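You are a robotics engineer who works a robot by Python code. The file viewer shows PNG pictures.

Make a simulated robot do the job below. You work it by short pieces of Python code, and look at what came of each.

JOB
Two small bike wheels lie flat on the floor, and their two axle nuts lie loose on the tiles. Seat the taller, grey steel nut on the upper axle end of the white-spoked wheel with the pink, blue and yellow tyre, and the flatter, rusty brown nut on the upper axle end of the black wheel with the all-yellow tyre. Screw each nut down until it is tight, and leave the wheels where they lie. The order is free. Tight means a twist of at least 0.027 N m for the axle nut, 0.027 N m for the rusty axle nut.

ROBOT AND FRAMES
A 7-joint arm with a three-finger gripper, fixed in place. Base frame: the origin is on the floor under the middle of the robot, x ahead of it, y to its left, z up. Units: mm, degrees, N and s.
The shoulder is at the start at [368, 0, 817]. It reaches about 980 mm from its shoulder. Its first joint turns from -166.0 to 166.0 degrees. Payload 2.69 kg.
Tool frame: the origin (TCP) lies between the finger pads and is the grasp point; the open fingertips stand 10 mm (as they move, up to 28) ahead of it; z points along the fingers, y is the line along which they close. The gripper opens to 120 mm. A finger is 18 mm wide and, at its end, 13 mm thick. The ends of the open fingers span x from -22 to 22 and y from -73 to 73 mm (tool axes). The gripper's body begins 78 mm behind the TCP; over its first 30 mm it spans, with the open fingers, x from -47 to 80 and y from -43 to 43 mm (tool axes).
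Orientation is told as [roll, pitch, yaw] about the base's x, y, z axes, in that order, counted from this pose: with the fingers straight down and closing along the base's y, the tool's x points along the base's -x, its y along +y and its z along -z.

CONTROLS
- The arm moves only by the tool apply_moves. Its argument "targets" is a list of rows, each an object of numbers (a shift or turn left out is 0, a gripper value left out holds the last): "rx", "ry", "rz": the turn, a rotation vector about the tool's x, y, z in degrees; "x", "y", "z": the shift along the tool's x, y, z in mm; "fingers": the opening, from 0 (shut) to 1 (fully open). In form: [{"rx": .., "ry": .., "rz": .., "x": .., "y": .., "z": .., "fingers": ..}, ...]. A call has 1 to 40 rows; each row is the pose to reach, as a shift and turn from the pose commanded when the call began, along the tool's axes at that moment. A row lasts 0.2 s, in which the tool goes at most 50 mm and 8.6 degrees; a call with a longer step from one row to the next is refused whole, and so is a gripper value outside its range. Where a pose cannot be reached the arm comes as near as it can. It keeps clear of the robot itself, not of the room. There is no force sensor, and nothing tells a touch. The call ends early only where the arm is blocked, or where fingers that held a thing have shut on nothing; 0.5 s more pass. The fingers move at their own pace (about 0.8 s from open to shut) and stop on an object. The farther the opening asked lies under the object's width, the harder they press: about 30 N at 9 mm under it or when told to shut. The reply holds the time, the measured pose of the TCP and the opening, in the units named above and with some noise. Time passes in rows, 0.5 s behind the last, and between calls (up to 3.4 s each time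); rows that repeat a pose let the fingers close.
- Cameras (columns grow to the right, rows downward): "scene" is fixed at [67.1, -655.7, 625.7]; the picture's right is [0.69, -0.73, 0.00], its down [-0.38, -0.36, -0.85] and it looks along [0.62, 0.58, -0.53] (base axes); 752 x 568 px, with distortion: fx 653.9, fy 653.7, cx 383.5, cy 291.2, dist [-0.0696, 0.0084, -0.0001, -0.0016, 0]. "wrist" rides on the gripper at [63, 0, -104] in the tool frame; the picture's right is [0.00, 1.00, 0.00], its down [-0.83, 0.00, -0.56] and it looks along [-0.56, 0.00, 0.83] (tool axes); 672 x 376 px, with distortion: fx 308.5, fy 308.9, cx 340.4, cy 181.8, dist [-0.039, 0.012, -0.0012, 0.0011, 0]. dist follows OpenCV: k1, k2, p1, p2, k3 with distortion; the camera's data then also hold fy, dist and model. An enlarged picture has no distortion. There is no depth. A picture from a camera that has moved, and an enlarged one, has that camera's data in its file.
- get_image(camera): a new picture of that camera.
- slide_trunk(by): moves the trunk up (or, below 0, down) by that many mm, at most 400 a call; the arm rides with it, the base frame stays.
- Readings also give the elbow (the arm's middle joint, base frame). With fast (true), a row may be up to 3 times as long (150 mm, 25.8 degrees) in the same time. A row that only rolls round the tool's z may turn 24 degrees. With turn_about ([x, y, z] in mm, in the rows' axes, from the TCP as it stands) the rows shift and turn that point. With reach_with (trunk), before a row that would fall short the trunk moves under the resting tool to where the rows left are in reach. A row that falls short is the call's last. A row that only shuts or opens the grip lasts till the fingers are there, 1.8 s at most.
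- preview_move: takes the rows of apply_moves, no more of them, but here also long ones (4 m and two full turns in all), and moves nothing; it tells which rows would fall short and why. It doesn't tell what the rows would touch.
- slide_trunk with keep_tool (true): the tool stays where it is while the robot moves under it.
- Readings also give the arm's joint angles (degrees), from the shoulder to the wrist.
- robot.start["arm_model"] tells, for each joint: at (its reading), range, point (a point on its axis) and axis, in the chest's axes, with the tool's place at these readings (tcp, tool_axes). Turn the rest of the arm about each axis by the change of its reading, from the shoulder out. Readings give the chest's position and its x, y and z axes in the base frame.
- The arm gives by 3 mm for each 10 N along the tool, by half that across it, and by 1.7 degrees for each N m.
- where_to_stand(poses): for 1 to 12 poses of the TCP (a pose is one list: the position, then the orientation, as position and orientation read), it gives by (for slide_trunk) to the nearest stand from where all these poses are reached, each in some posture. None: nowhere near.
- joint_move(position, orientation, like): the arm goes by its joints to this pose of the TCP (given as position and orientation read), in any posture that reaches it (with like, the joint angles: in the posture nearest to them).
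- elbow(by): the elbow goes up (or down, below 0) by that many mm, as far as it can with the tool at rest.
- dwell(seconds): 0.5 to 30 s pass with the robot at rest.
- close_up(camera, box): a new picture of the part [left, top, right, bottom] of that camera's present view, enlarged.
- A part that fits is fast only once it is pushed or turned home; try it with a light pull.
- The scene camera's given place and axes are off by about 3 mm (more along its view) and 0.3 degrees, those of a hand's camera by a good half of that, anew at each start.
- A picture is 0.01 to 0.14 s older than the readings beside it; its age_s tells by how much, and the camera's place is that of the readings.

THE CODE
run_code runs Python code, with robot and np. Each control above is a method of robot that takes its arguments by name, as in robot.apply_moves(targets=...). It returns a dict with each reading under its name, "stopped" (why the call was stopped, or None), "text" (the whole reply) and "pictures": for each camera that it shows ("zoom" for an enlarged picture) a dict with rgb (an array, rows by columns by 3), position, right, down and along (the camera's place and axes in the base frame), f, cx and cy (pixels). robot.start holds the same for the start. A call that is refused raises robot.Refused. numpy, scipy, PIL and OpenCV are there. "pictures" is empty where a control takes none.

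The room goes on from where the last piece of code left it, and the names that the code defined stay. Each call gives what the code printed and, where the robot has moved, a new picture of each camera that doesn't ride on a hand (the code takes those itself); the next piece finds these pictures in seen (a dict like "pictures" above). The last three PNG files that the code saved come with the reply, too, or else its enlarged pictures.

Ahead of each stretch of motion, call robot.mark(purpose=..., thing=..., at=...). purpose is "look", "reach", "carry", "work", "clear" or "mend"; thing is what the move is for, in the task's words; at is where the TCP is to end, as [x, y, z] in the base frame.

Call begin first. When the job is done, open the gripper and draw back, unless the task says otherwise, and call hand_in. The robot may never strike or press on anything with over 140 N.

Request:
begin()

```text
The code runs in /workdir/runs/start0.
time_s: 0.0
position: [517.2, -122.9, 352.2]
orientation: [0.0, 0.1, 0.1]
width: 119.9
joint angles: [26.6, 76.3, -9.5, 145.3, -13.9, -42.2, -18.5]
elbow: [713.6, -180.4, 872.8]
trunk travel left (down, up): [-113.0, 473.0]
chest position: [369.4, -0.2, 815.5]
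chest axes: [[1.0, 0.0004, -0.0013], [-0.0004, 1.0, 0.0002], [0.0013, -0.0002, 1.0]]
at 0 s; pictures: scene
```

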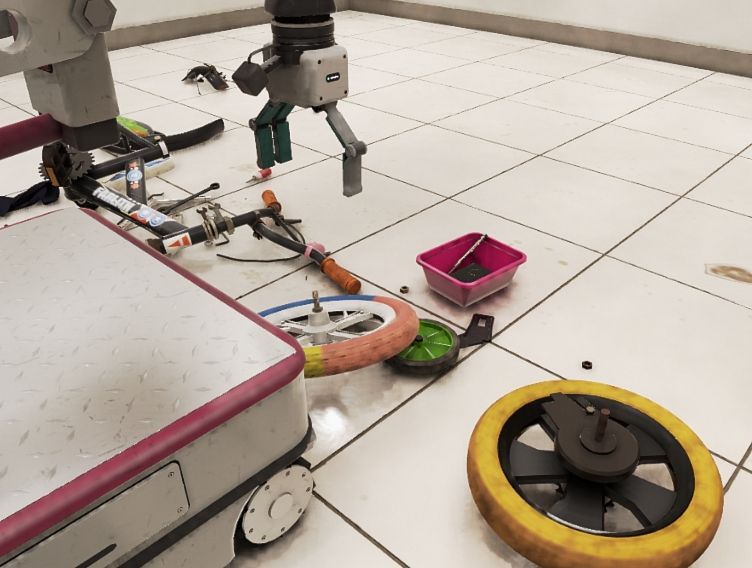

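```python
print(robot.start.keys())
print(robot.start['arm_model'])
print(robot.start['text'])
from PIL import Image
def save(p,name):
    Image.fromarray(p['rgb']).save(name)
r=robot.get_image(camera='wrist')
print(r.keys())
p=r['pictures']['wrist']; print({k:v for k,v in p.items() if k!='rgb'})
save(p,'w0.png')
w0=p
r=robot.close_up(camera='scene',box=[370,260,440,313]); z1=r['pictures']['zoom']; save(z1,'z1.png');print({k:v for k,v in z1.items() if k!='rgb'})
r=robot.close_up(camera='scene',box=[550,335,625,392]); z2=r['pictures']['zoom']; save(z2,'z2.png')
```

```text
dict_keys(['stopped', 'text', 'time_s', 'position', 'orientation', 'width', 'joint angles', 'elbow', 'trunk travel left (down, up)', 'chest position', 'chest axes', 'pictures', 'arm_model'])
{'at': [26.57, 76.26, -9.54, 145.26, -13.89, -42.2, -18.51], 'range': [[-164.0, 164.0], [-84.0, 118.0], [-147.0, 147.0], [2.0, 147.0], [-164.0, 164.0], [-115.0, 115.0], [-172.0, 172.0]], 'point': [[-0.9, 0.2, -156.1], [-1.1, 0.2, 1.7], [101.1, -50.9, 29.8], [344.8, -180.0, 58.4], [297.4, -173.8, -49.2], [147.0, -123.5, -224.7], [147.1, -123.5, -294.7]], 'axis': [[0.0013, -0.0002, -1.0], [0.4473, 0.8944, 0.0004], [0.8685, -0.4345, 0.2387], [0.4766, 0.8644, -0.1606], [-0.6359, 0.2128, -0.7418], [0.317, 0.9484, 0.0004], [0.0015, -0.0001, -1.0]], 'slides': [False, False, False, False, False, False, False], 'tcp': [147.4, -123.5, -460.1], 'tool_axes': [[-1.0, -0.0005, -0.0015], [-0.0005, 1.0, -0.0001], [0.0015, -0.0001, -1.0]]}
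time_s: 0.0
position: [517.2, -122.9, 352.2]
orientation: [0.0, 0.1, 0.1]
width: 119.9
joint angles: [26.6, 76.3, -9.5, 145.3, -13.9, -42.2, -18.5]
elbow: [713.6, -180.4, 872.8]
trunk travel left (down, up): [-113.0, 473.0]
chest position: [369.4, -0.2, 815.5]
chest axes: [[1.0, 0.0004, -0.0013], [-0.0004, 1.0, 0.0002], [0.0013, -0.0002, 1.0]]
dict_keys(['stopped', 'text', 'taken', 'pictures'])
{'position': array([ 453.8, -124. ,  456.8]), 'right': array([-6.8e-03,  1.0e+00,  6.0e-04]), 'down': array([0.8315, 0.0052, 0.5555]), 'along': array([ 0.5555,  0.0042, -0.8315]), 'f': 308.5, 'cx': 340.4, 'cy': 181.8, 'fy': 308.9, 'dist': array([-0.039 ,  0.012 , -0.0012,  0.0011,  0.    ]), 'model': 'radial', 'age_s': 0.023}
{'position': array([  67.1, -655.7,  625.7]), 'right': array([ 0.686 , -0.7276,  0.    ]), 'down': array([-0.3828, -0.3609, -0.8504]), 'along': array([ 0.6188,  0.5834, -0.5262]), 'f': 6994.1, 'cx': 145.8, 'cy': 333.8, 'age_s': 0.093}
at 0 s; pictures: w0.png, z1.png, z2.png
```

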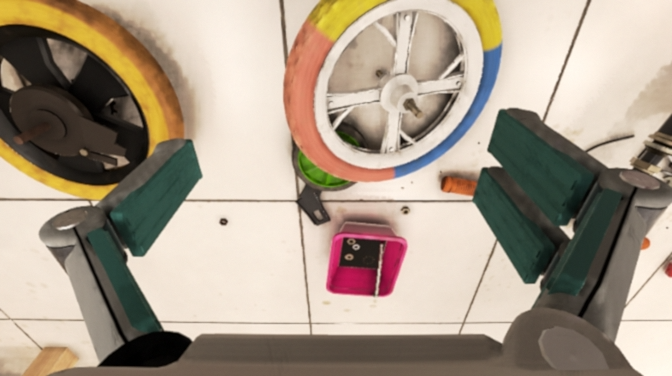

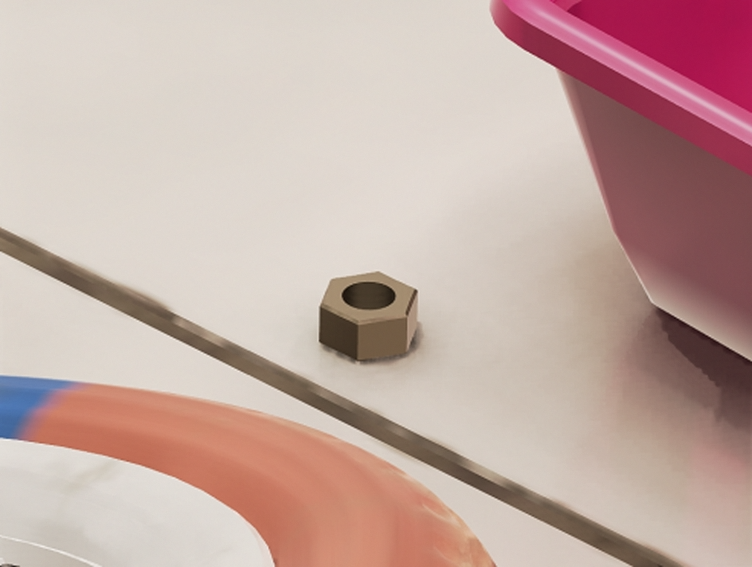

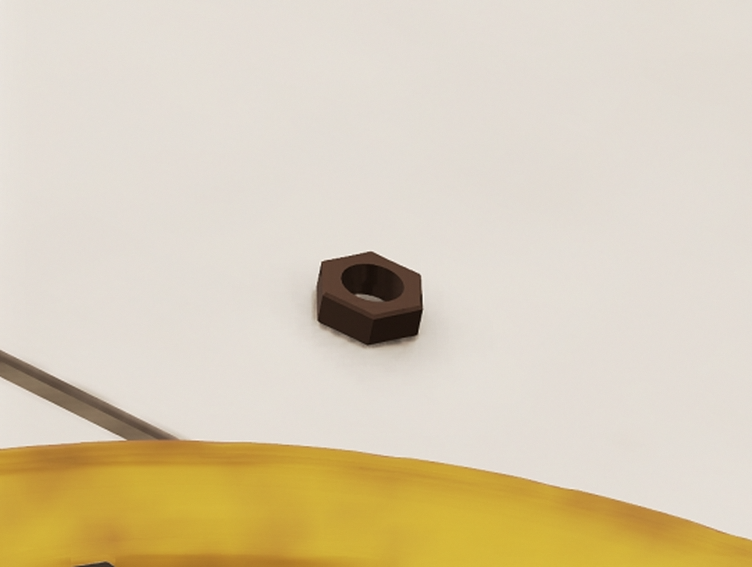

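```python
def cu(cam,c,w,name=None):
    h=w*(568/752 if cam=='scene' else 376/672)
    r=robot.close_up(camera=cam,box=[c[0]-w/2,c[1]-h/2,c[0]+w/2,c[1]+h/2]); z=r['pictures']['zoom']
    if name: save(z,name)
    return z
z3=cu('scene',(317,308),80,'z3.png')
z4=cu('scene',(597,425),100,'z4.png')
z5=cu('scene',(590,465),270,'z5.png')
```

```text
at 0 s; pictures: z3.png, z4.png, z5.png
```

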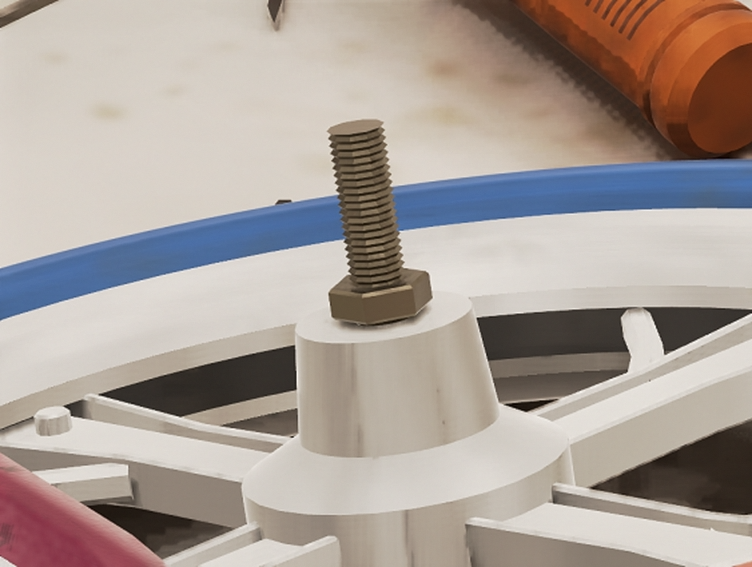

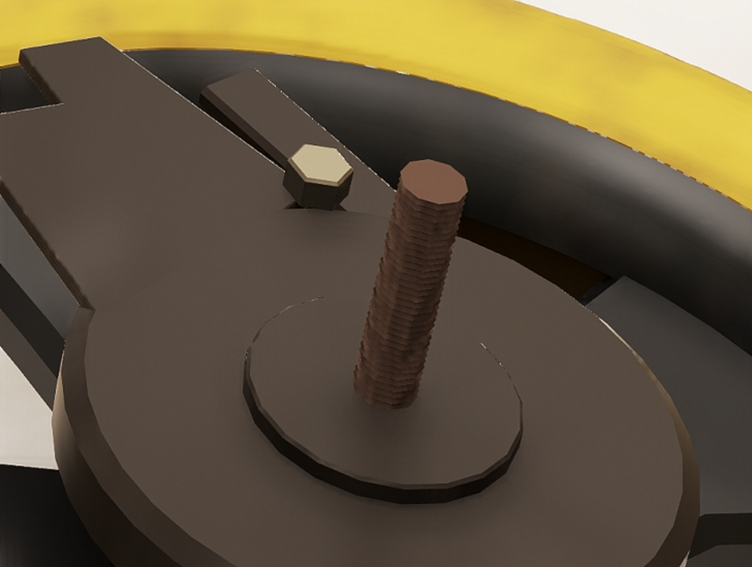

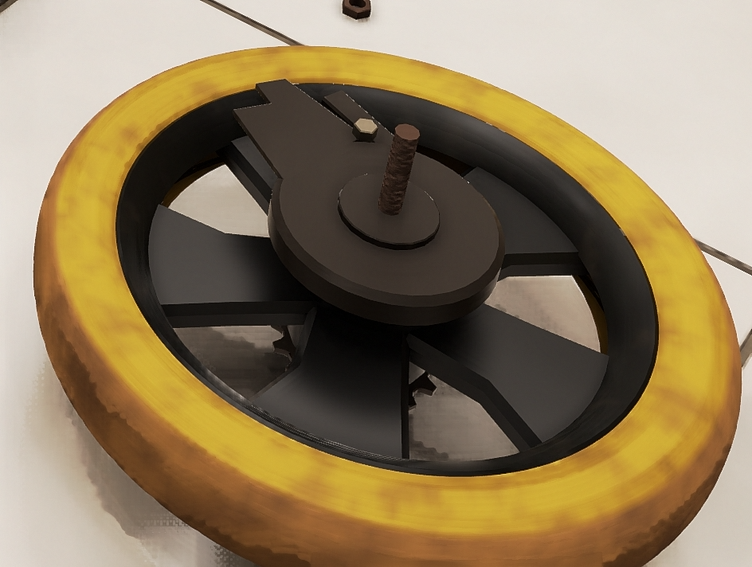

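```python
z6=cu('wrist',(408,102),80,'z6.png')
z7=cu('wrist',(50,135),100,'z7.png')
z8=cu('wrist',(385,235),140,'z8.png')
```

```text
at 0 s; pictures: z6.png, z7.png, z8.png
```

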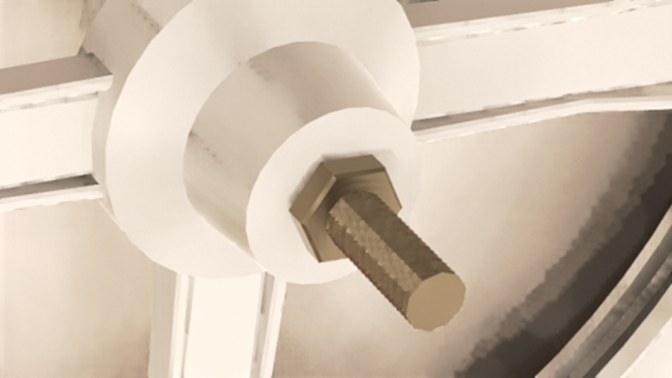

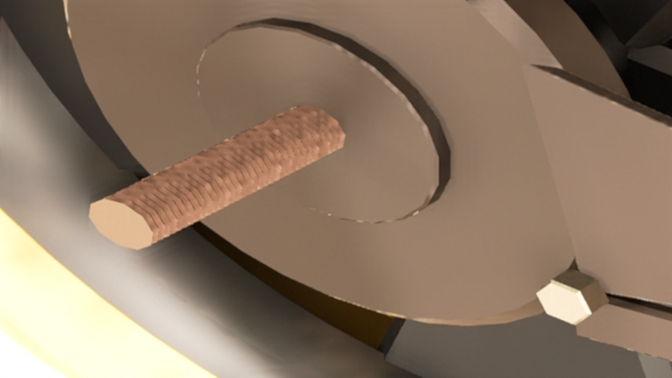

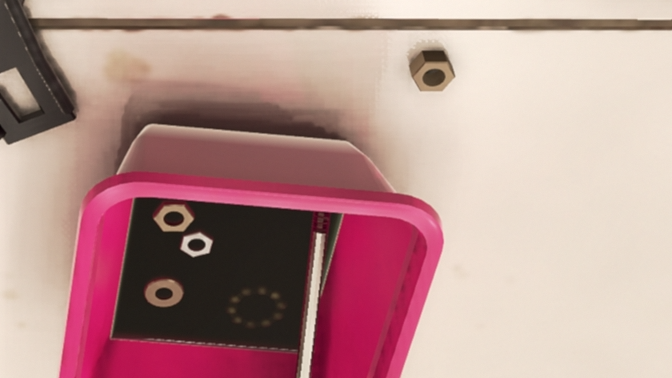

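```python
def ray(p,u,v):
    if 'dist' in p and p.get('dist') is not None:
        import cv2
        K=np.array([[p['f'],0,p['cx']],[0,p['fy'],p['cy']],[0,0,1]])
        xy=cv2.undistortPoints(np.array([[[u,v]]],float),K,np.array(p['dist'],float))[0,0]
    else:
        xy=[(u-p['cx'])/p['f'],(v-p['cy'])/p['f']]
    d=p['along']+xy[0]*p['right']+xy[1]*p['down']
    return np.array(p['position'],float),d/np.linalg.norm(d)
def proj(p,X):
    X=np.atleast_2d(X)-p['position']
    x=X@p['right']/(X@p['along']); y=X@p['down']/(X@p['along'])
    if p.get('dist') is not None:
        k1,k2,p1,p2,k3=p['dist']; r2=x*x+y*y; s=1+k1*r2+k2*r2*r2
        x,y=x*s+2*p1*x*y+p2*(r2+2*x*x), y*s+p1*(r2+2*y*y)+2*p2*x*y
        return np.c_[p['cx']+p['f']*x,p['cy']+p['fy']*y]
    return np.c_[p['cx']+p['f']*x,p['cy']+p['f']*y]
def tri(*rs):
    A=np.zeros((3,3));b=np.zeros(3)
    for o,d in rs:
        M=np.eye(3)-np.outer(d,d);A+=M;b+=M@o
    X=np.linalg.solve(A,b)
    return X,[round(float(np.linalg.norm(np.cross(X-o,d))),2) for o,d in rs]
def onz(p,u,v,z):
    o,d=ray(p,u,v); return o+d*(z-o[2])/d[2]
np.set_printoptions(precision=2,suppress=True)
At=tri(ray(z3,355.5,127),ray(z6,437,301));print('A tip',At)
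Ab=tri(ray(z3,379,281),ray(z6,357,211));print('A base',Ab)
d=At[0]-Ab[0];print(np.linalg.norm(d),d/np.linalg.norm(d))
Bt=tri(ray(z4,434,182),ray(z7,121,224));print('B tip',Bt)
Bb=tri(ray(z4,385,387),ray(z7,316,130));print('B base',Bb)
d=Bt[0]-Bb[0];print(np.linalg.norm(d),d/np.linalg.norm(d))
z9=cu('wrist',(405,210),40,'z9.png')
z10=cu('wrist',(223,221),40,'z10.png')
print(z9['f'],z10['f'])
```

```text
A tip (array([582.59, -33.55, 129.36]), [0.11, 0.11])
A base (array([579.01, -40.5 , 105.73]), [0.3, 0.3])
24.88755851704732 [0.14 0.28 0.95]
B tip (array([ 599.87, -474.75,  160.59]), [0.39, 0.39])
B base (array([ 600.08, -474.85,  120.41]), [0.62, 0.62])
40.17827602618943 [-0.01  0.    1.  ]
4596.2 4596.2
at 0 s; pictures: z9.png, z10.png
```

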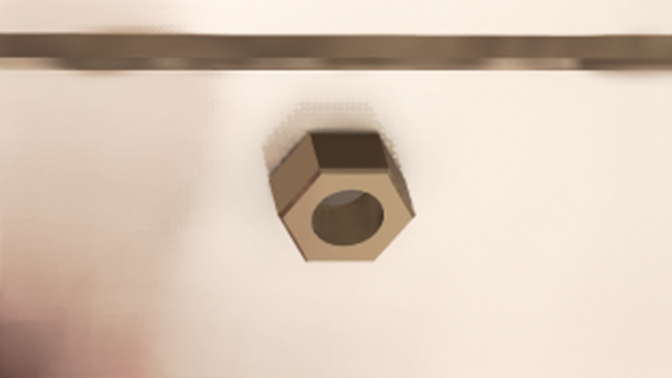

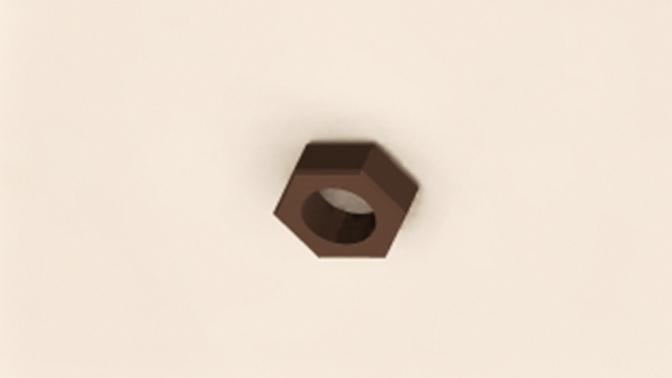

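```python
NA=tri(ray(z1,368.5,295),ray(z9,347.5,217.5));print(NA)
NB=tri(ray(z2,372.5,282.5),ray(z10,339,216));print(NB)
for nm,p,pts,z in [('A',z9,[(319,173),(387,173),(415,215),(375,261),(307,261),(281,218)],NA[0][2]),('B',z10,[(296,174),(362,174),(405,214),(385,257),(319,257),(274,214)],NB[0][2]),
  ('As',z1,[(333,277),(378,271),(415,288),(405,313),(358,320),(321,303)],NA[0][2]),('Bs',z2,[(322,261),(371,251),(421,274),(422,305),(374,315),(325,292)],NB[0][2])]:
    P=np.array([onz(p,*q,z) for q in pts]); c=P.mean(0)
    print(nm,c,np.linalg.norm(P-c,axis=1),np.degrees(np.arctan2((P-c)[:,1],(P-c)[:,0])))
print('A bottom corner', tri(ray(z9,311,131),ray(z1,358,360)), tri(ray(z9,319,173),ray(z1,358,320)))
print('B bottom corner', tri(ray(z10,308,143),ray(z2,369,345)), tri(ray(z10,296,174),ray(z2,374,315)))
```

```text
(array([812.99,  -2.05,  19.26]), [1.15, 1.15])
(array([ 847.01, -345.97,   13.2 ]), [0.68, 0.68])
A [811.56  -1.79  19.26] [8.1  7.98 8.26 8.17 8.12 8.11] [-147.93  150.14   92.59   31.66  -30.36  -88.56]
B [ 845.99 -345.37   13.2 ] [8.03 8.08 8.3  8.26 8.25 8.4 ] [-148.66  148.87   91.73   31.25  -30.45  -91.  ]
As [814.5   -1.9   19.26] [8.19 7.99 8.17 8.17 8.07 8.3 ] [  87.8    30.09  -30.21  -90.27 -150.44  150.59]
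Bs [ 847.98 -345.94   13.2 ] [8.41 8.22 8.42 8.25 8.16 8.25] [  92.65   29.85  -31.41  -88.34 -150.05  149.25]
A bottom corner (array([805.83,  -6.13,  11.47]), [1.27, 1.27]) (array([805.56,  -6.48,  19.67]), [1.02, 1.02])
B bottom corner (array([ 839.81, -350.28,    7.45]), [0.71, 0.71]) (array([ 840.06, -350.02,   13.07]), [0.65, 0.65])
at 0 s; pictures: none, as the robot has not moved
```

```python
import time; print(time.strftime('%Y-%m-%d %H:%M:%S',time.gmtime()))
np.set_printoptions(precision=4,suppress=True)
for i in range(6):
    r=robot.get_image(camera='wrist');p=r['pictures']['wrist'];print(p['position'],p['right'],p['down'],p['along'])
print(r['text'],r['taken'])
for z in (z6,z7,z9,z10): print(z['position'],z['right'],z['along'])
g1=cu('scene',(305,130),200,'g1.png')
g2=cu('wrist',(560,200),330,'g2.png')
g3=cu('scene',(330,335),220,'g3.png')
```

```text
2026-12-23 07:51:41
[ 453.8 -124.   456.8] [-0.0068  1.      0.0006] [0.8315 0.0052 0.5555] [ 0.5555  0.0042 -0.8315]
[ 453.8 -124.   456.8] [-0.0068  1.      0.0006] [0.8315 0.0052 0.5555] [ 0.5555  0.0042 -0.8315]
[ 453.8 -124.   456.8] [-0.0068  1.      0.0006] [0.8315 0.0052 0.5555] [ 0.5555  0.0042 -0.8315]
[ 453.8 -124.   456.8] [-0.0068  1.      0.0006] [0.8315 0.0052 0.5555] [ 0.5555  0.0042 -0.8315]
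[ 453.8 -124.   456.8] [-0.0068  1.      0.0006] [0.8315 0.0052 0.5555] [ 0.5555  0.0042 -0.8315]
[ 453.8 -124.   456.8] [-0.0068  1.      0.0006] [0.8315 0.0052 0.5555] [ 0.5555  0.0042 -0.8315]
taken 
[ 453.8 -124.   456.8] [-0.0068  1.      0.0006] [ 0.5555  0.0042 -0.8315]
[ 453.8 -124.   456.8] [-0.0068  1.      0.0006] [ 0.5555  0.0042 -0.8315]
[ 453.8 -124.   456.8] [-0.0068  1.      0.0006] [ 0.5555  0.0042 -0.8315]
[ 453.8 -124.   456.8] [-0.0068  1.      0.0006] [ 0.5555  0.0042 -0.8315]
Traceback (most recent call last):
  File "code6", line 8, in <module>
    g2=cu('wrist',(560,200),330,'g2.png')
  File "code2", line 3, in cu
    r=robot.close_up(camera=cam,box=[c[0]-w/2,c[1]-h/2,c[0]+w/2,c[1]+h/2]); z=r['pictures']['zoom']
Refused: 725.0 is not a number from 0 to 672
at 0 s; pictures: g1.png
```

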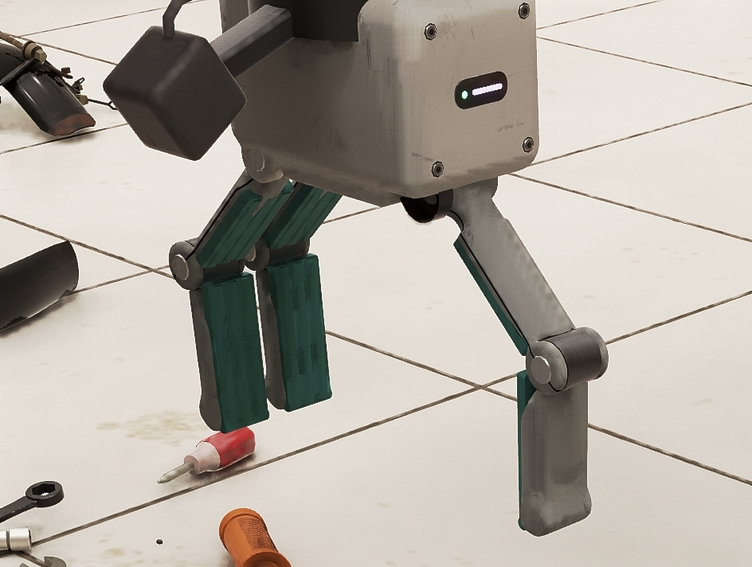

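```python
def cu(cam,c,w,name=None):
    W,H=(752,568) if cam=='scene' else (672,376)
    h=w*H/W
    l=min(max(c[0]-w/2,0),W-w); t=min(max(c[1]-h/2,0),H-h)
    r=robot.close_up(camera=cam,box=[float(l),float(t),float(min(l+w,W)),float(min(t+h,H))]); z=r['pictures']['zoom']
    if name: save(z,name)
    return z
g1=cu('scene',(275,148),70,'g1.png')
g2=cu('wrist',(520,170),260,'g2.png')
g3=cu('wrist',(170,190),220,'g3.png')
```

```text
at 0 s; pictures: g1.png, g2.png, g3.png
```

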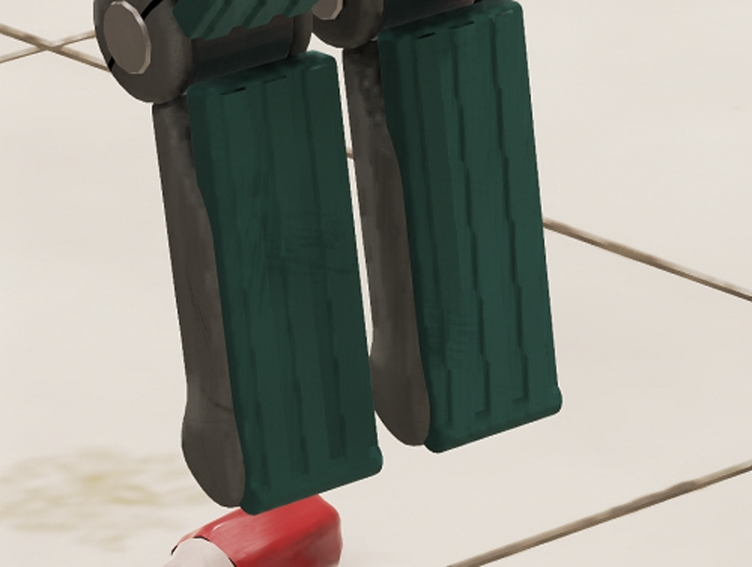

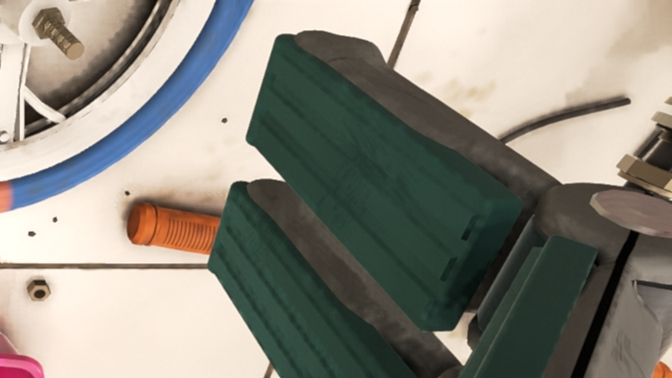

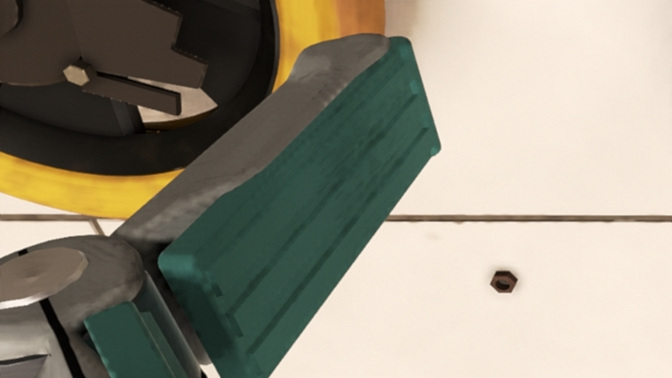

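```python
g4=cu('scene',(352,175),70,'g4.png')
g5=cu('scene',(340,335),200,'g5.png')
g6=cu('wrist',(392,95),340,'g6.png')
```

```text
at 0 s; pictures: g4.png, g5.png, g6.png
```

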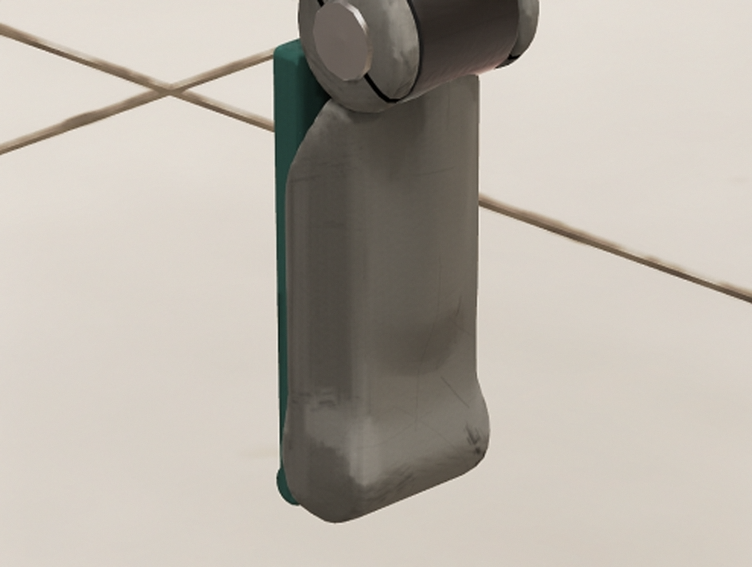

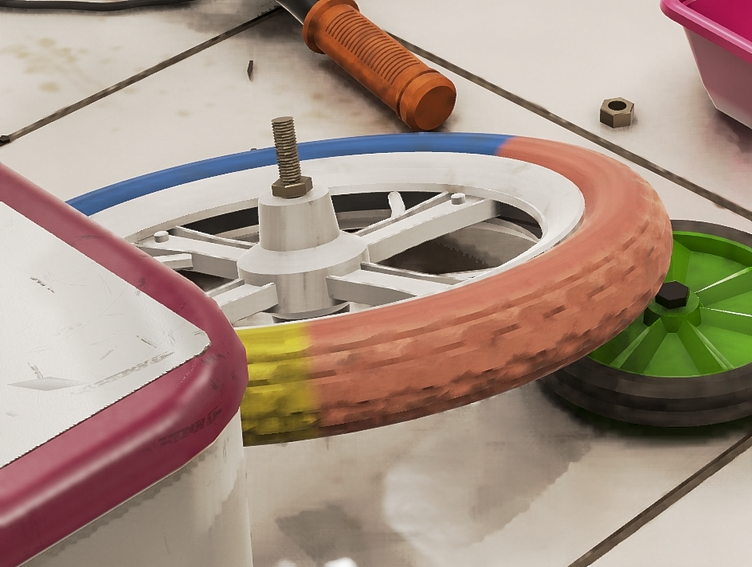

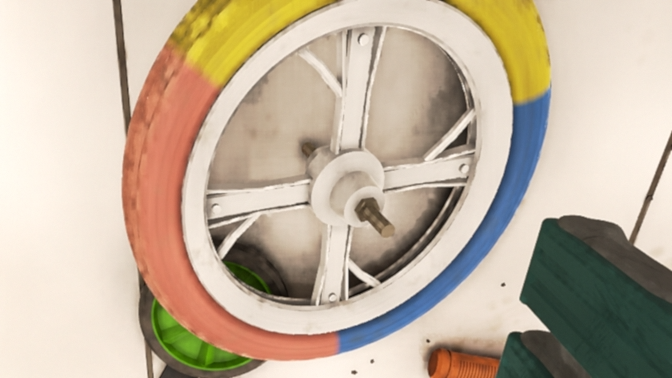

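```python
from scipy.spatial.transform import Rotation as Rot
R0=np.diag([-1.,1,-1])
def Rof(o): return Rot.from_euler('xyz',o,degrees=True).as_matrix()@R0
def eul(R): return Rot.from_matrix(R@R0.T).as_euler('xyz',degrees=True)
print(robot.start['position'],robot.start['orientation'])
a=np.arctan2(0.5555,0.8315);print(np.degrees(a))
def toolcam(p,a=np.radians(33.85),pos=(63,0,-104)):
    q=dict(p); q['position']=np.array(pos,float); q['right']=np.array([0,1.,0]); q['down']=np.array([-np.cos(a),0,-np.sin(a)]); q['along']=np.array([-np.sin(a),0,np.cos(a)]); return q
def onpl(p,u,v,ax,val):
    o,d=ray(p,u,v); return o+d*(val-o[ax])/d[ax]
np.set_printoptions(precision=2,suppress=True)
for q in [(276,36),(246,140),(232,183),(208,268)]: print(onpl(toolcam(g2),*q,1,60))
for q in [(410,38),(441,150)]: print(onpl(toolcam(g3),*q,1,-60))
# triangulate with scene
for q,s in [((276,36),(255,514)),((246,140),(382,470)),((232,183),(440,452)),((208,268),(562,410))]:
    print(tri(ray(g2,*q),ray(g1,*s)))
g7=cu('scene',(600,505),130,'g7.png')
g8=cu('wrist',(90,100),200,'g8.png')
g9=cu('wrist',(390,85),70,'g9.png')
```

```text
[517.2, -122.9, 352.2] [0.0, 0.1, 0.1]
33.745686764727644
[21.1  60.    7.38]
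[ 3.73 60.    7.01]
[-4.61 60.    7.34]
[-22.22  60.     6.84]
[  8.21 -60.     8.23]
[ -9.58 -60.     7.58]
(array([492.89, -64.92, 348.94]), [1.1, 1.1])
(array([509.8 , -65.24, 349.5 ]), [0.74, 0.74])
(array([517.68, -65.46, 349.51]), [0.66, 0.66])
(array([535.03, -65.35, 349.69]), [0.42, 0.42])
at 0 s; pictures: g7.png, g8.png, g9.png
```

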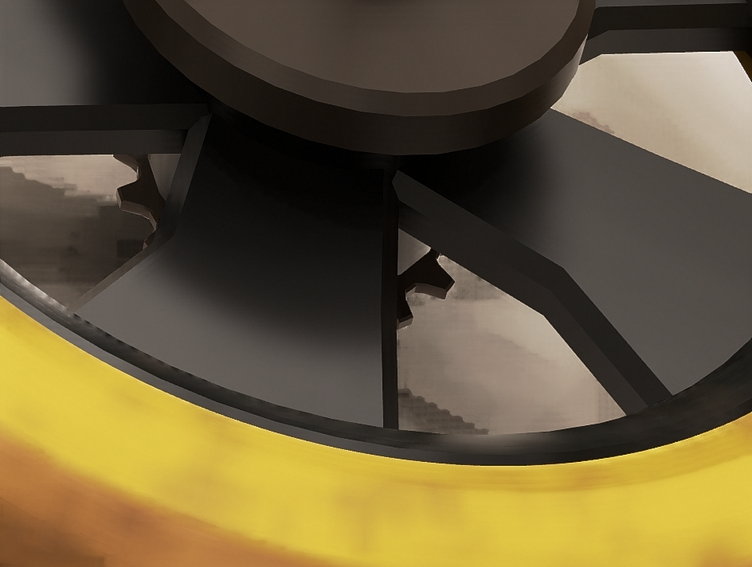

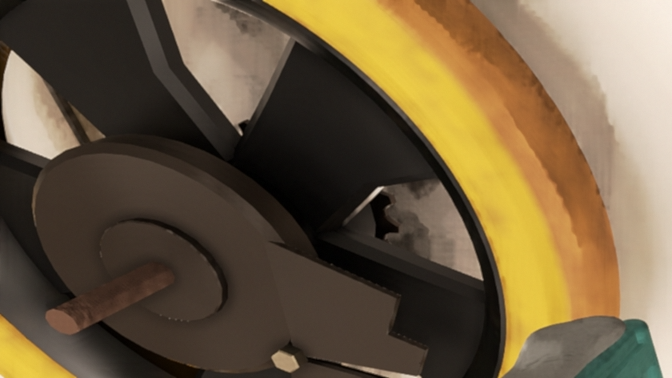

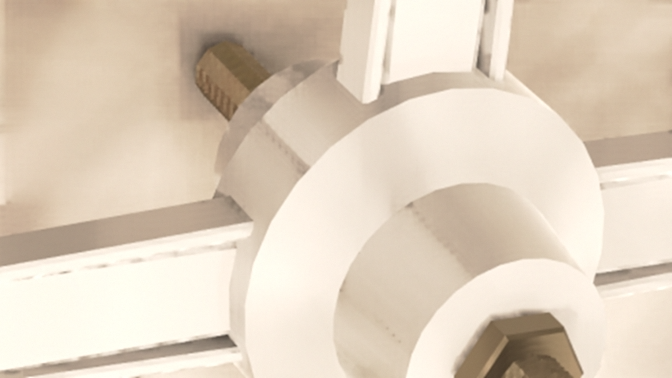

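```python
s0=robot.start['pictures']['scene']
for z in (0,10,20,30,40,50):
    print(z,[round(float(np.linalg.norm(onz(p,*q,z)[:2]-[603,-475])),1) for p,q in [(g7,(118,192)),(g7,(452,288)),(g7,(410,322)),(g8,(391,200))]])
def mosaic(ps,name,cols=2):
    ims=[p['rgb'] if isinstance(p,dict) else p for p in ps]
    W=max(i.shape[1] for i in ims);
    rows=[ims[i:i+cols] for i in range(0,len(ims),cols)]
    Hs=[max(i.shape[0] for i in r) for r in rows]
    M=np.zeros((sum(Hs),W*cols,3),np.uint8); y=0
    for r,H in zip(rows,Hs):
        for j,i in enumerate(r): M[y:y+i.shape[0],j*W:j*W+i.shape[1]]=i
        y+=H
    Image.fromarray(M).save(name)
fl=[]
for i,q in enumerate([(604,255),(447,198),(741,465)]):
    X=onz(s0,*q,0); u=proj(w0,X)[0]; print(X,u)
    a_=cu('scene',q,50); b_=cu('wrist',u,40); fl.append((a_,b_)); mosaic([a_,b_],f'f{i}.png')
```

```text
0 [41.0, 41.7, 29.7, 12.3]
10 [37.0, 36.9, 27.5, 14.0]
20 [35.1, 34.0, 28.3, 19.6]
30 [35.6, 33.6, 31.9, 26.6]
40 [38.5, 35.7, 37.5, 34.3]
50 [43.2, 40.1, 44.2, 42.2]
[1209.29 -190.64    0.  ] [312.93 324.92]
[1211.76  216.53    0.  ] [467.61 325.28]
[ 809.5  -593.83    0.  ] [ 93.11 202.3 ]
at 0 s; pictures: f0.png, f1.png, f2.png
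```

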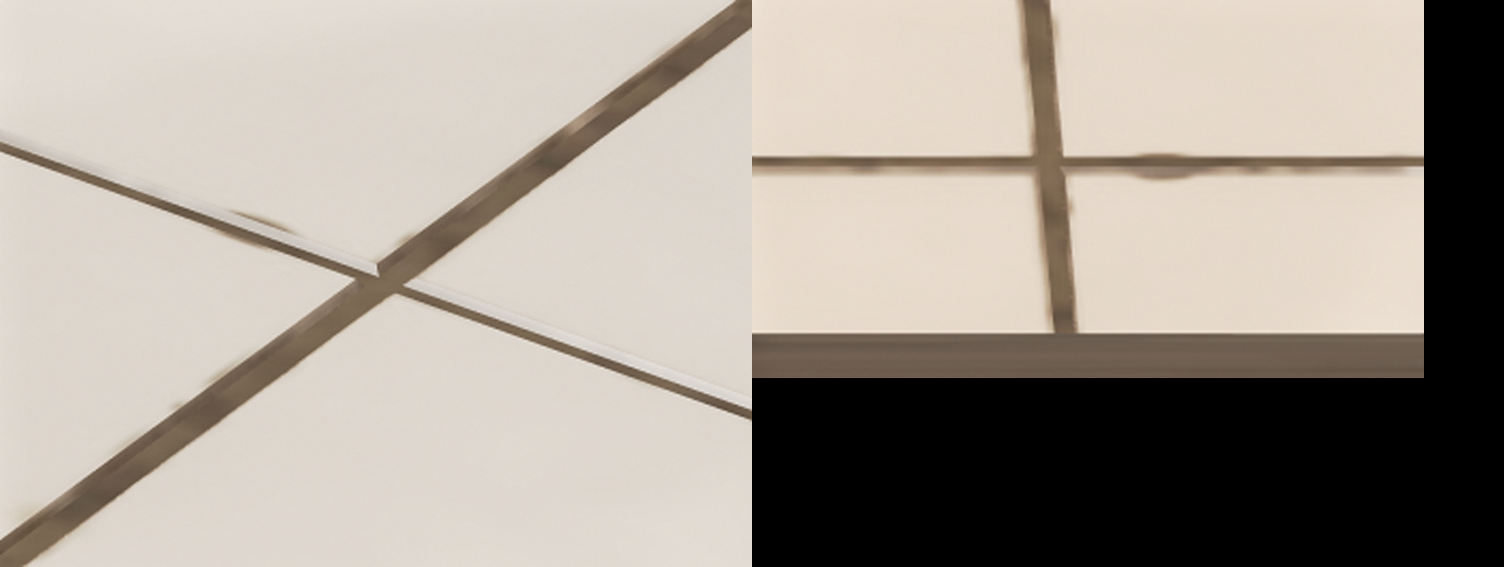

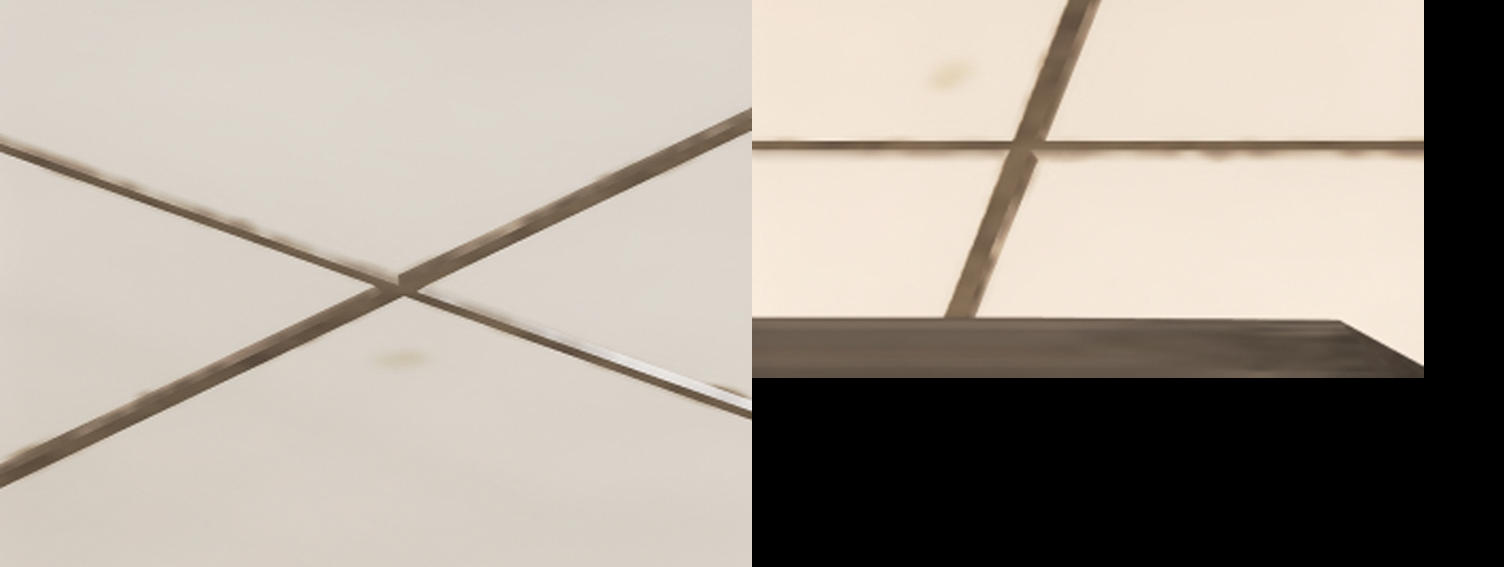

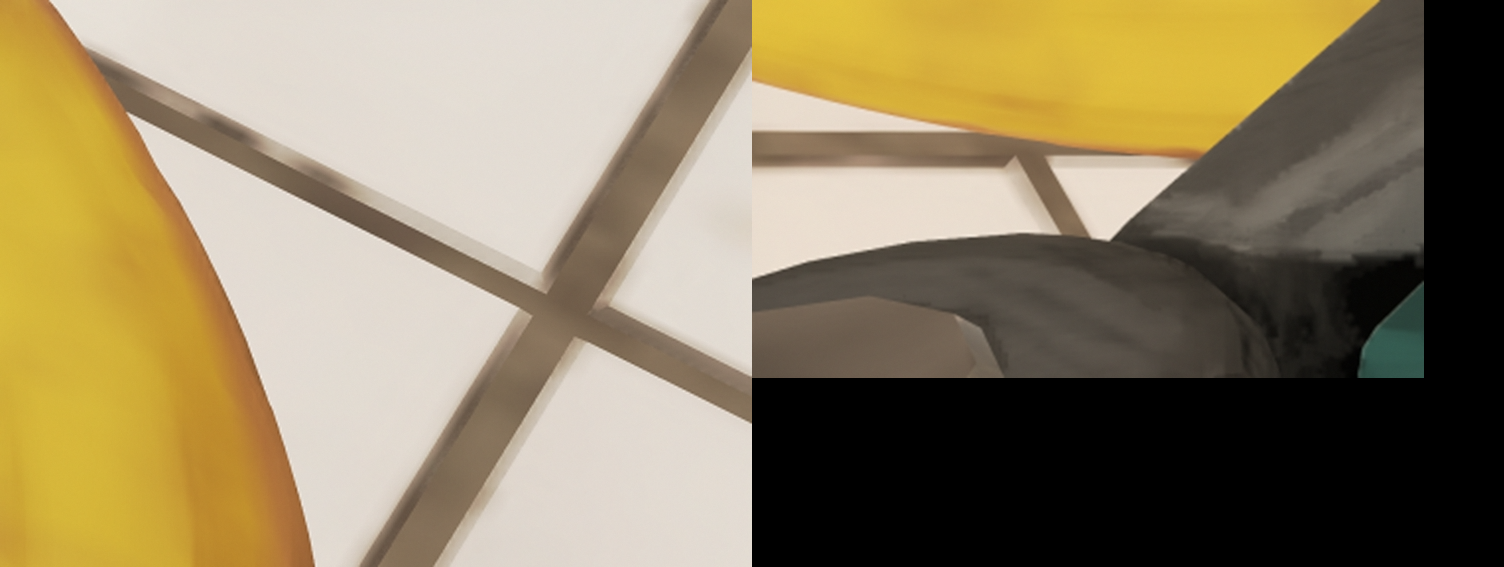

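```python
from scipy.optimize import least_squares
def camR(p):
    M=np.c_[p['right'],p['down'],p['along']]; U,_,V=np.linalg.svd(M); return U@V
def corr(p,e):
    q=dict(p); Rc=camR(p); q['position']=np.array(p['position'])+Rc@e[:3]
    Rn=Rc@Rot.from_rotvec(np.radians(e[3:6])).as_matrix()
    q['right'],q['down'],q['along']=Rn.T; return q
def isscene(p): return np.allclose(p['position'],s0['position'])
def key(p): return tuple(np.round(np.r_[p['position'],p['right']],4))
OBS=[]  # name, pic, u, v, sigma in native px
def ob(n,p,u,v,s=0.15): OBS.append((n,p,u,v,s))
ob('t0',fl[0][0],378,263);ob('t0',fl[0][1],313,176);ob('t1',fl[1][0],399,274);ob('t1',fl[1][1],286,160)
ob('t2',fl[2][0],543,277);ob('t2',fl[2][1],300,168);ob('t3',fl[2][0],609,305);ob('t3',fl[2][1],253,167)
ob('At',z3,355.5,127);ob('At',z6,437,301);ob('Ab',z3,379,281,.3);ob('Ab',z6,357,211,.3)
ob('Bt',z4,434,182);ob('Bt',z7,121,224);ob('Bb',z4,385,387,.3);ob('Bb',z7,316,130,.3)
ob('NA',z1,368.5,295);ob('NA',z9,347.5,217.5);ob('NB',z2,372.5,282.5);ob('NB',z10,339,216)
ob('tA',z9,311,131);ob('tA',z1,358,360);ob('tB',z10,308,143);ob('tB',z2,369,345)
for i,(q,s) in enumerate([((276,36),(255,514)),((246,140),(382,470)),((232,183),(440,452)),((208,268),(562,410))]):
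    ob(f'g{i}',g2,*q,1.);ob(f'g{i}',g1,*s,.5)
PRI={f'g{i}':(np.array([517.2-x,-122.9+60,352.2-8.5]),np.array([1,1,2.])) for i,x in enumerate([21.7,4.2,-4.2,-21.7])}
def BA(verbose=True):
    global ES,EW,ESH,PT,ZF
    names=sorted({o[0] for o in OBS}); shots=sorted({key(o[1]) for o in OBS if not isscene(o[1])})
    X0=[]
    for n in names:
        rs=[ray(o[1],o[2],o[3]) for o in OBS if o[0]==n]
        X0.append(PRI[n][0] if n in PRI else tri(*rs)[0])
    n0=13+6*len(shots)
    info=[(names.index(o[0]),-1 if isscene(o[1]) else shots.index(key(o[1]))) for o in OBS]
    def res(x):
        r=[x[:6]/[2,2,4,.25,.25,.25],x[6:12]/[1.2,1.2,2,.15,.15,.15],[x[12]/2]]
        for k in range(len(shots)): r.append(x[13+6*k:19+6*k]/[.25,.25,.25,.07,.07,.07])
        P=x[n0:].reshape(-1,3)
        for (n,p,u,v,s),(i,k) in zip(OBS,info):
            q=corr(p,x[:6]) if k<0 else corr(p,x[6:12]+x[13+6*k:19+6*k])
            r.append((proj(q,P[i])[0]-[u,v])/(s*p['f']/(654 if k<0 else 308.5)))
        for i,n in enumerate(names):
            if n[0]=='t': r.append([(P[i,2]-x[12])/.4])
            if n in PRI: r.append((P[i]-PRI[n][0])/PRI[n][1])
        return np.concatenate(r)
    s=least_squares(res,np.r_[np.zeros(n0),np.ravel(X0)],loss='soft_l1',f_scale=2.)
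    x=s.x; sd=np.sqrt(np.diag(np.linalg.inv(s.jac.T@s.jac)))
    ES=x[:6];EW=x[6:12];ZF=x[12];ESH={k:x[13+6*i:19+6*i] for i,k in enumerate(shots)};PT=dict(zip(names,x[n0:].reshape(-1,3)))
    if verbose:
        print('cost',2*s.cost,len(s.fun)-len(x));print('ES',ES,sd[:6]);print('EW',EW,sd[6:12]);print('floor',ZF,sd[12])
        for i,n in enumerate(names): print(n,PT[n],sd[n0+3*i:n0+3*i+3])
def C(p): return corr(p,ES) if isscene(p) else corr(p,EW+ESH.get(key(p),0))
BA()
d=PT['At']-PT['Ab'];print(d/np.linalg.norm(d));d=PT['Bt']-PT['Bb'];print(d/np.linalg.norm(d))
for ps in ([[820,-2,29,0,0,30]],[[853,-346,29,0,0,30]],[[820,-2,29,0,0,30],[853,-346,29,0,0,30],[603,-475,140,0,0,0],[603,-475,260,0,0,0],[590,-25,150,-16,8,0],[600,-5,220,-16,8,0]]):
    print(robot.where_to_stand(poses=ps)['text'])
```

```text
cost 13.541372166521354 34
ES [ 3.06  0.32 -1.81 -0.27 -0.06 -0.03] [1.74 1.1  3.14 0.06 0.12 0.11]
EW [ 0.55 -0.69  0.92 -0.04 -0.12  0.15] [0.69 0.63 1.16 0.11 0.11 0.12]
floor 1.541449090882451 1.636825563865703
Ab [582.1  -38.86  97.51] [1.06 0.87 1.47]
At [585.99 -31.75 121.26] [0.92 0.75 1.22]
Bb [ 600.49 -478.51  116.52] [1.5  1.77 1.28]
Bt [ 600.25 -478.39  157.05] [1.44 1.74 1.14]
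NA [819.5   -0.37   9.58] [1.92 1.25 1.65]
NB [ 849.7  -349.14    7.55] [2.15 1.55 1.62]
g0 [495.43 -62.93 343.69] [0.62 0.65 1.  ]
g1 [512.99 -62.85 343.88] [0.64 0.66 1.  ]
g2 [521.27 -62.89 343.7 ] [0.66 0.66 1.  ]
g3 [539.05 -62.77 343.9 ] [0.7  0.67 1.  ]
t0 [1201.94 -196.99    1.55] [3.82 1.89 1.7 ]
t1 [1201.36  201.68    1.52] [3.97 2.61 1.7 ]
t2 [ 802.9  -595.88    1.34] [2.32 2.31 1.67]
t3 [ 802.86 -601.43    1.65] [2.33 2.33 1.67]
tA [812.32  -4.45   1.59] [1.84 1.28 1.63]
tB [ 842.56 -353.48    1.66] [2.14 1.56 1.63]
[0.15 0.28 0.95]
[-0.01  0.    1.  ]
by: -100.0
by: None
by: None
at 0 s; pictures: scene
```

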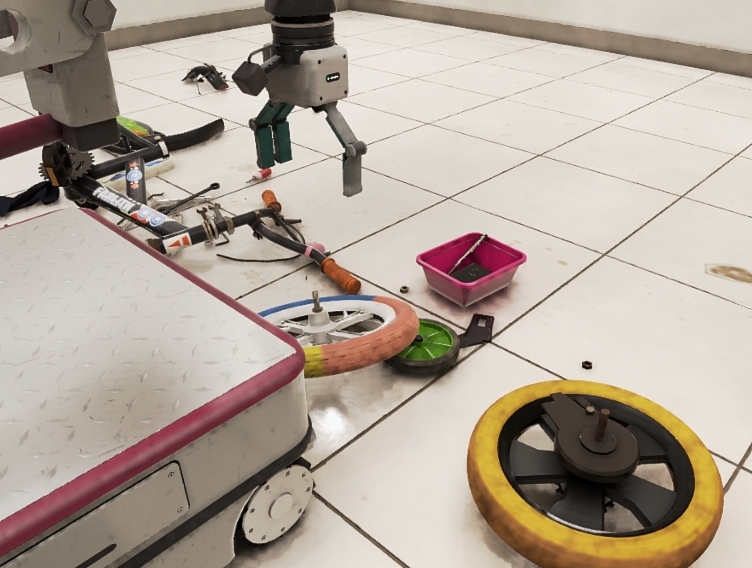

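```python
AM=robot.start['arm_model']
Pj=np.array(AM['point']);Aj=np.array(AM['axis']);Aj/=np.linalg.norm(Aj,axis=1)[:,None];q0=np.array(AM['at']);RNG=np.array(AM['range'])
def fk(q,chest=None,full=False):
    R=np.eye(3);t=np.zeros(3);pts=[]
    for i in range(7):
        pts.append(R@Pj[i]+t)
        Ri=Rot.from_rotvec(Aj[i]*np.radians(q[i]-q0[i])).as_matrix(); ti=Pj[i]-Ri@Pj[i]
        t=R@ti+t;R=R@Ri
    p=R@np.array(AM['tcp'])+t; Rt=R@np.array(AM['tool_axes']).T
    if chest is not None:
        Rc=np.array(chest['chest axes']).T;pc=np.array(chest['chest position']); p=Rc@p+pc;Rt=Rc@Rt;pts=[Rc@x+pc for x in pts]
    return (p,Rt,np.array(pts)) if full else (p,Rt)
print(fk(q0,robot.start,True))
for q4 in (2,10,20,30,40,50):
    q=q0.copy();q[3]=q4;_,_,pts=fk(q,None,True);print(q4,np.linalg.norm(pts[5]-pts[1]))
for z in (815.5,715.5,702.5): print(z,np.linalg.norm(np.array([851,-350,29+235.4])-[368.3,0,z+1.7]),np.linalg.norm(np.array([820,0,29+235.4])-[368.3,0,z+1.7]))
cmdP=np.array(robot.start['position']);cmdR=Rof([0,0,0])
def row(P,R,f=None,P0=None,R0_=None):
    P0=cmdP if P0 is None else P0; R0_=cmdR if R0_ is None else R0_
    d=R0_.T@(np.array(P)-P0); rv=Rot.from_matrix(R0_.T@R).as_rotvec(degrees=True)
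    r=dict(x=float(d[0]),y=float(d[1]),z=float(d[2]),rx=float(rv[0]),ry=float(rv[1]),rz=float(rv[2]))
    if f is not None: r['fingers']=float(f)
    return r
for P,o in [([820,0,29],[0,0,30]),([820,0,29],[0,0,-30]),([851,-350,29],[0,0,-30]),([851,-350,29],[0,0,30])]:
    print(robot.preview_move(targets=[row(P,Rof(o))])['text'])
```

```text
(array([ 516.25, -123.55,  355.18]), array([[-1., -0.,  0.],
       [-0.,  1.,  0.],
       [-0.,  0., -1.]]), array([[ 368.3 ,    0.03,  659.4 ],
       [ 368.3 ,   -0.  ,  817.2 ],
       [ 470.56,  -51.07,  845.16],
       [ 714.35, -180.07,  873.42],
       [ 666.81, -173.87,  765.88],
       [ 516.16, -123.6 ,  590.58],
       [ 516.17, -123.58,  520.58]]))
2 741.2917907355012
10 743.9661758134723
20 742.2303134730506
30 734.8657801440055
40 721.9292394652359
50 703.5202889144409
815.5 813.07264743072 713.8772513534802
715.5 748.6835980572835 639.5785565511089
702.5 740.8936023478675 630.4418529888384
would fall short: row 1 (row 1: joint 2 at its end (1 is at the shoulder); short by 5.0 mm and 0.0 degrees; the last pose is in reach with the trunk moved by -50.0 mm; with reach_with the robot looks for a place from which the rows are in reach)
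would fall short: row 1 (row 1: joint 2 at its end (1 is at the shoulder); short by 6.0 mm and 0.0 degrees; the last pose is in reach with the trunk moved by -50.0 mm; with reach_with the robot looks for a place from which the rows are in reach)
would fall short: row 1 (row 1: joint 2 at its end (1 is at the shoulder); short by 79.0 mm and 5.0 degrees; no clear posture reaches the last pose from here; with reach_with the robot looks for a place from which the rows are in reach)
would fall short: row 1 (row 1: joint 2 at its end (1 is at the shoulder); short by 81.0 mm and 5.0 degrees; no clear posture reaches the last pose from here; with reach_with the robot looks for a place from which the rows are in reach)
at 0 s; pictures: scene
```

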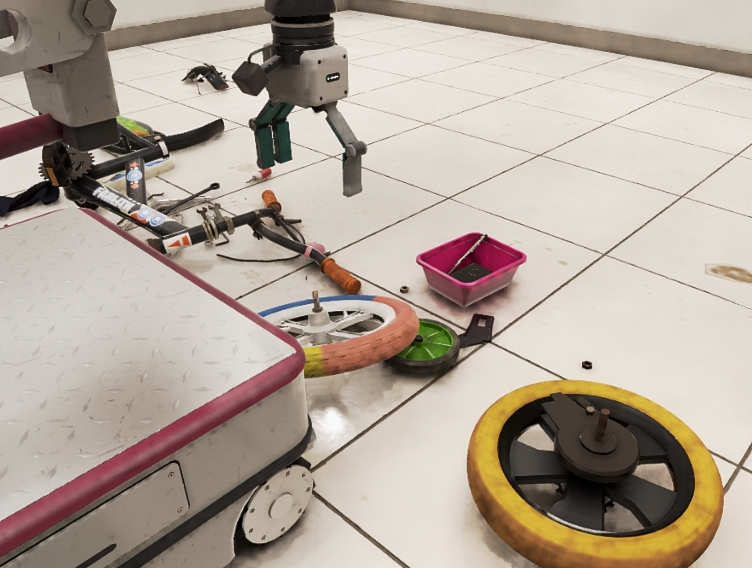

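```python
for s,w in [((416,260),(407,238)),((475,233),(392,297)),((527,258),(326,292)),((468,287),(334,233))]: print('tub',tri(ray(C(s0),*s),ray(C(w0),*w)))
robot.mark(purpose='reach',thing='grey steel axle nut',at=[820,0,30])
r=robot.slide_trunk(by=-113);print(r['text']);last=r
cmdP=np.array(r['position']);cmdR=Rof(r['orientation'])
print(fk(r['joint angles'],r))
for P,o in [([820,0,29],[0,0,30]),([851,-350,29],[0,0,-30]),([851,-350,29],[0,0,30]),([851,-350,29],[0,-3,-30])]:
    print(robot.preview_move(targets=[row(P,Rof(o))])['text'])
w1=robot.get_image(camera='wrist')['pictures']['wrist'];save(w1,'w1.png')
```

```text
tub (array([842.91,  -4.27,  56.79]), [1.89, 1.89])
tub (array([1009.38,  -13.71,   55.38]), [1.62, 1.62])
tub (array([ 978.17, -150.61,   65.69]), [2.0, 2.0])
tub (array([ 823.75, -133.89,   64.05]), [1.58, 1.58])
time_s: 1.9
position: [516.3, -122.5, 240.3]
orientation: [0.0, 0.1, 0.1]
width: 119.9
joint angles: [25.7, 76.1, -9.9, 145.0, -14.4, -41.8, -17.3]
elbow: [715.0, -176.7, 762.2]
trunk travel left (down, up): [0.0, 586.0]
chest position: [367.5, -0.4, 701.9]
chest axes: [[1.0, 0.0, -0.0013], [0.0, 1.0, 0.0002], [0.0013, -0.0002, 1.0]]
(array([ 516.78, -124.28,  241.49]), array([[-1., -0., -0.],
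       [-0.,  1., -0.],
       [ 0., -0., -1.]]))
every row is in reach
every row is in reach
every row is in reach
every row is in reach
at 2 s; pictures: scene, w1.png
```

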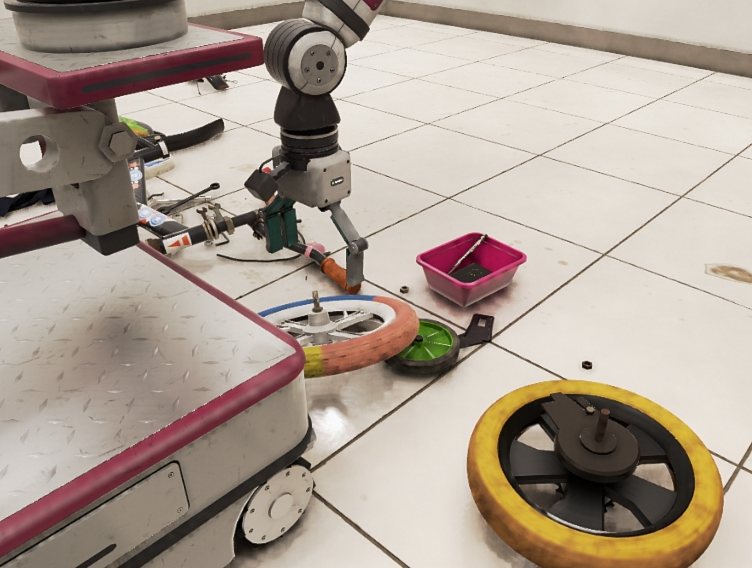

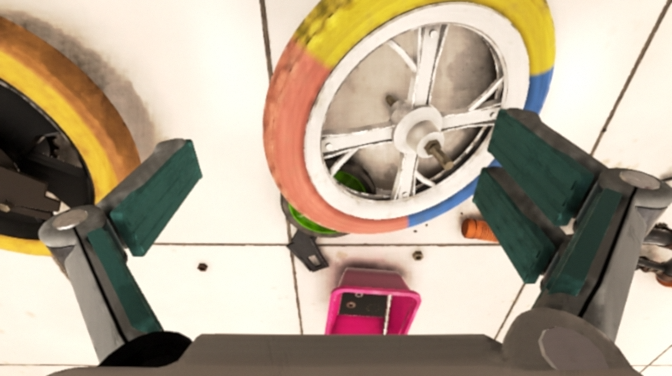

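```python
a1=cu('wrist',(440,157),70,'a1.png')
a2=cu('wrist',(417,255),40); a3=cu('wrist',(203,267),40); mosaic([a2,a3],'a2.png')
t1=cu('scene',(460,272),140); t2=cu('wrist',(378,290),150); t3=cu('scene',(425,272),60); mosaic([t1,t2,t3,z8],'t1.png')
```

```text
at 2 s; pictures: a1.png, a2.png, t1.png
```

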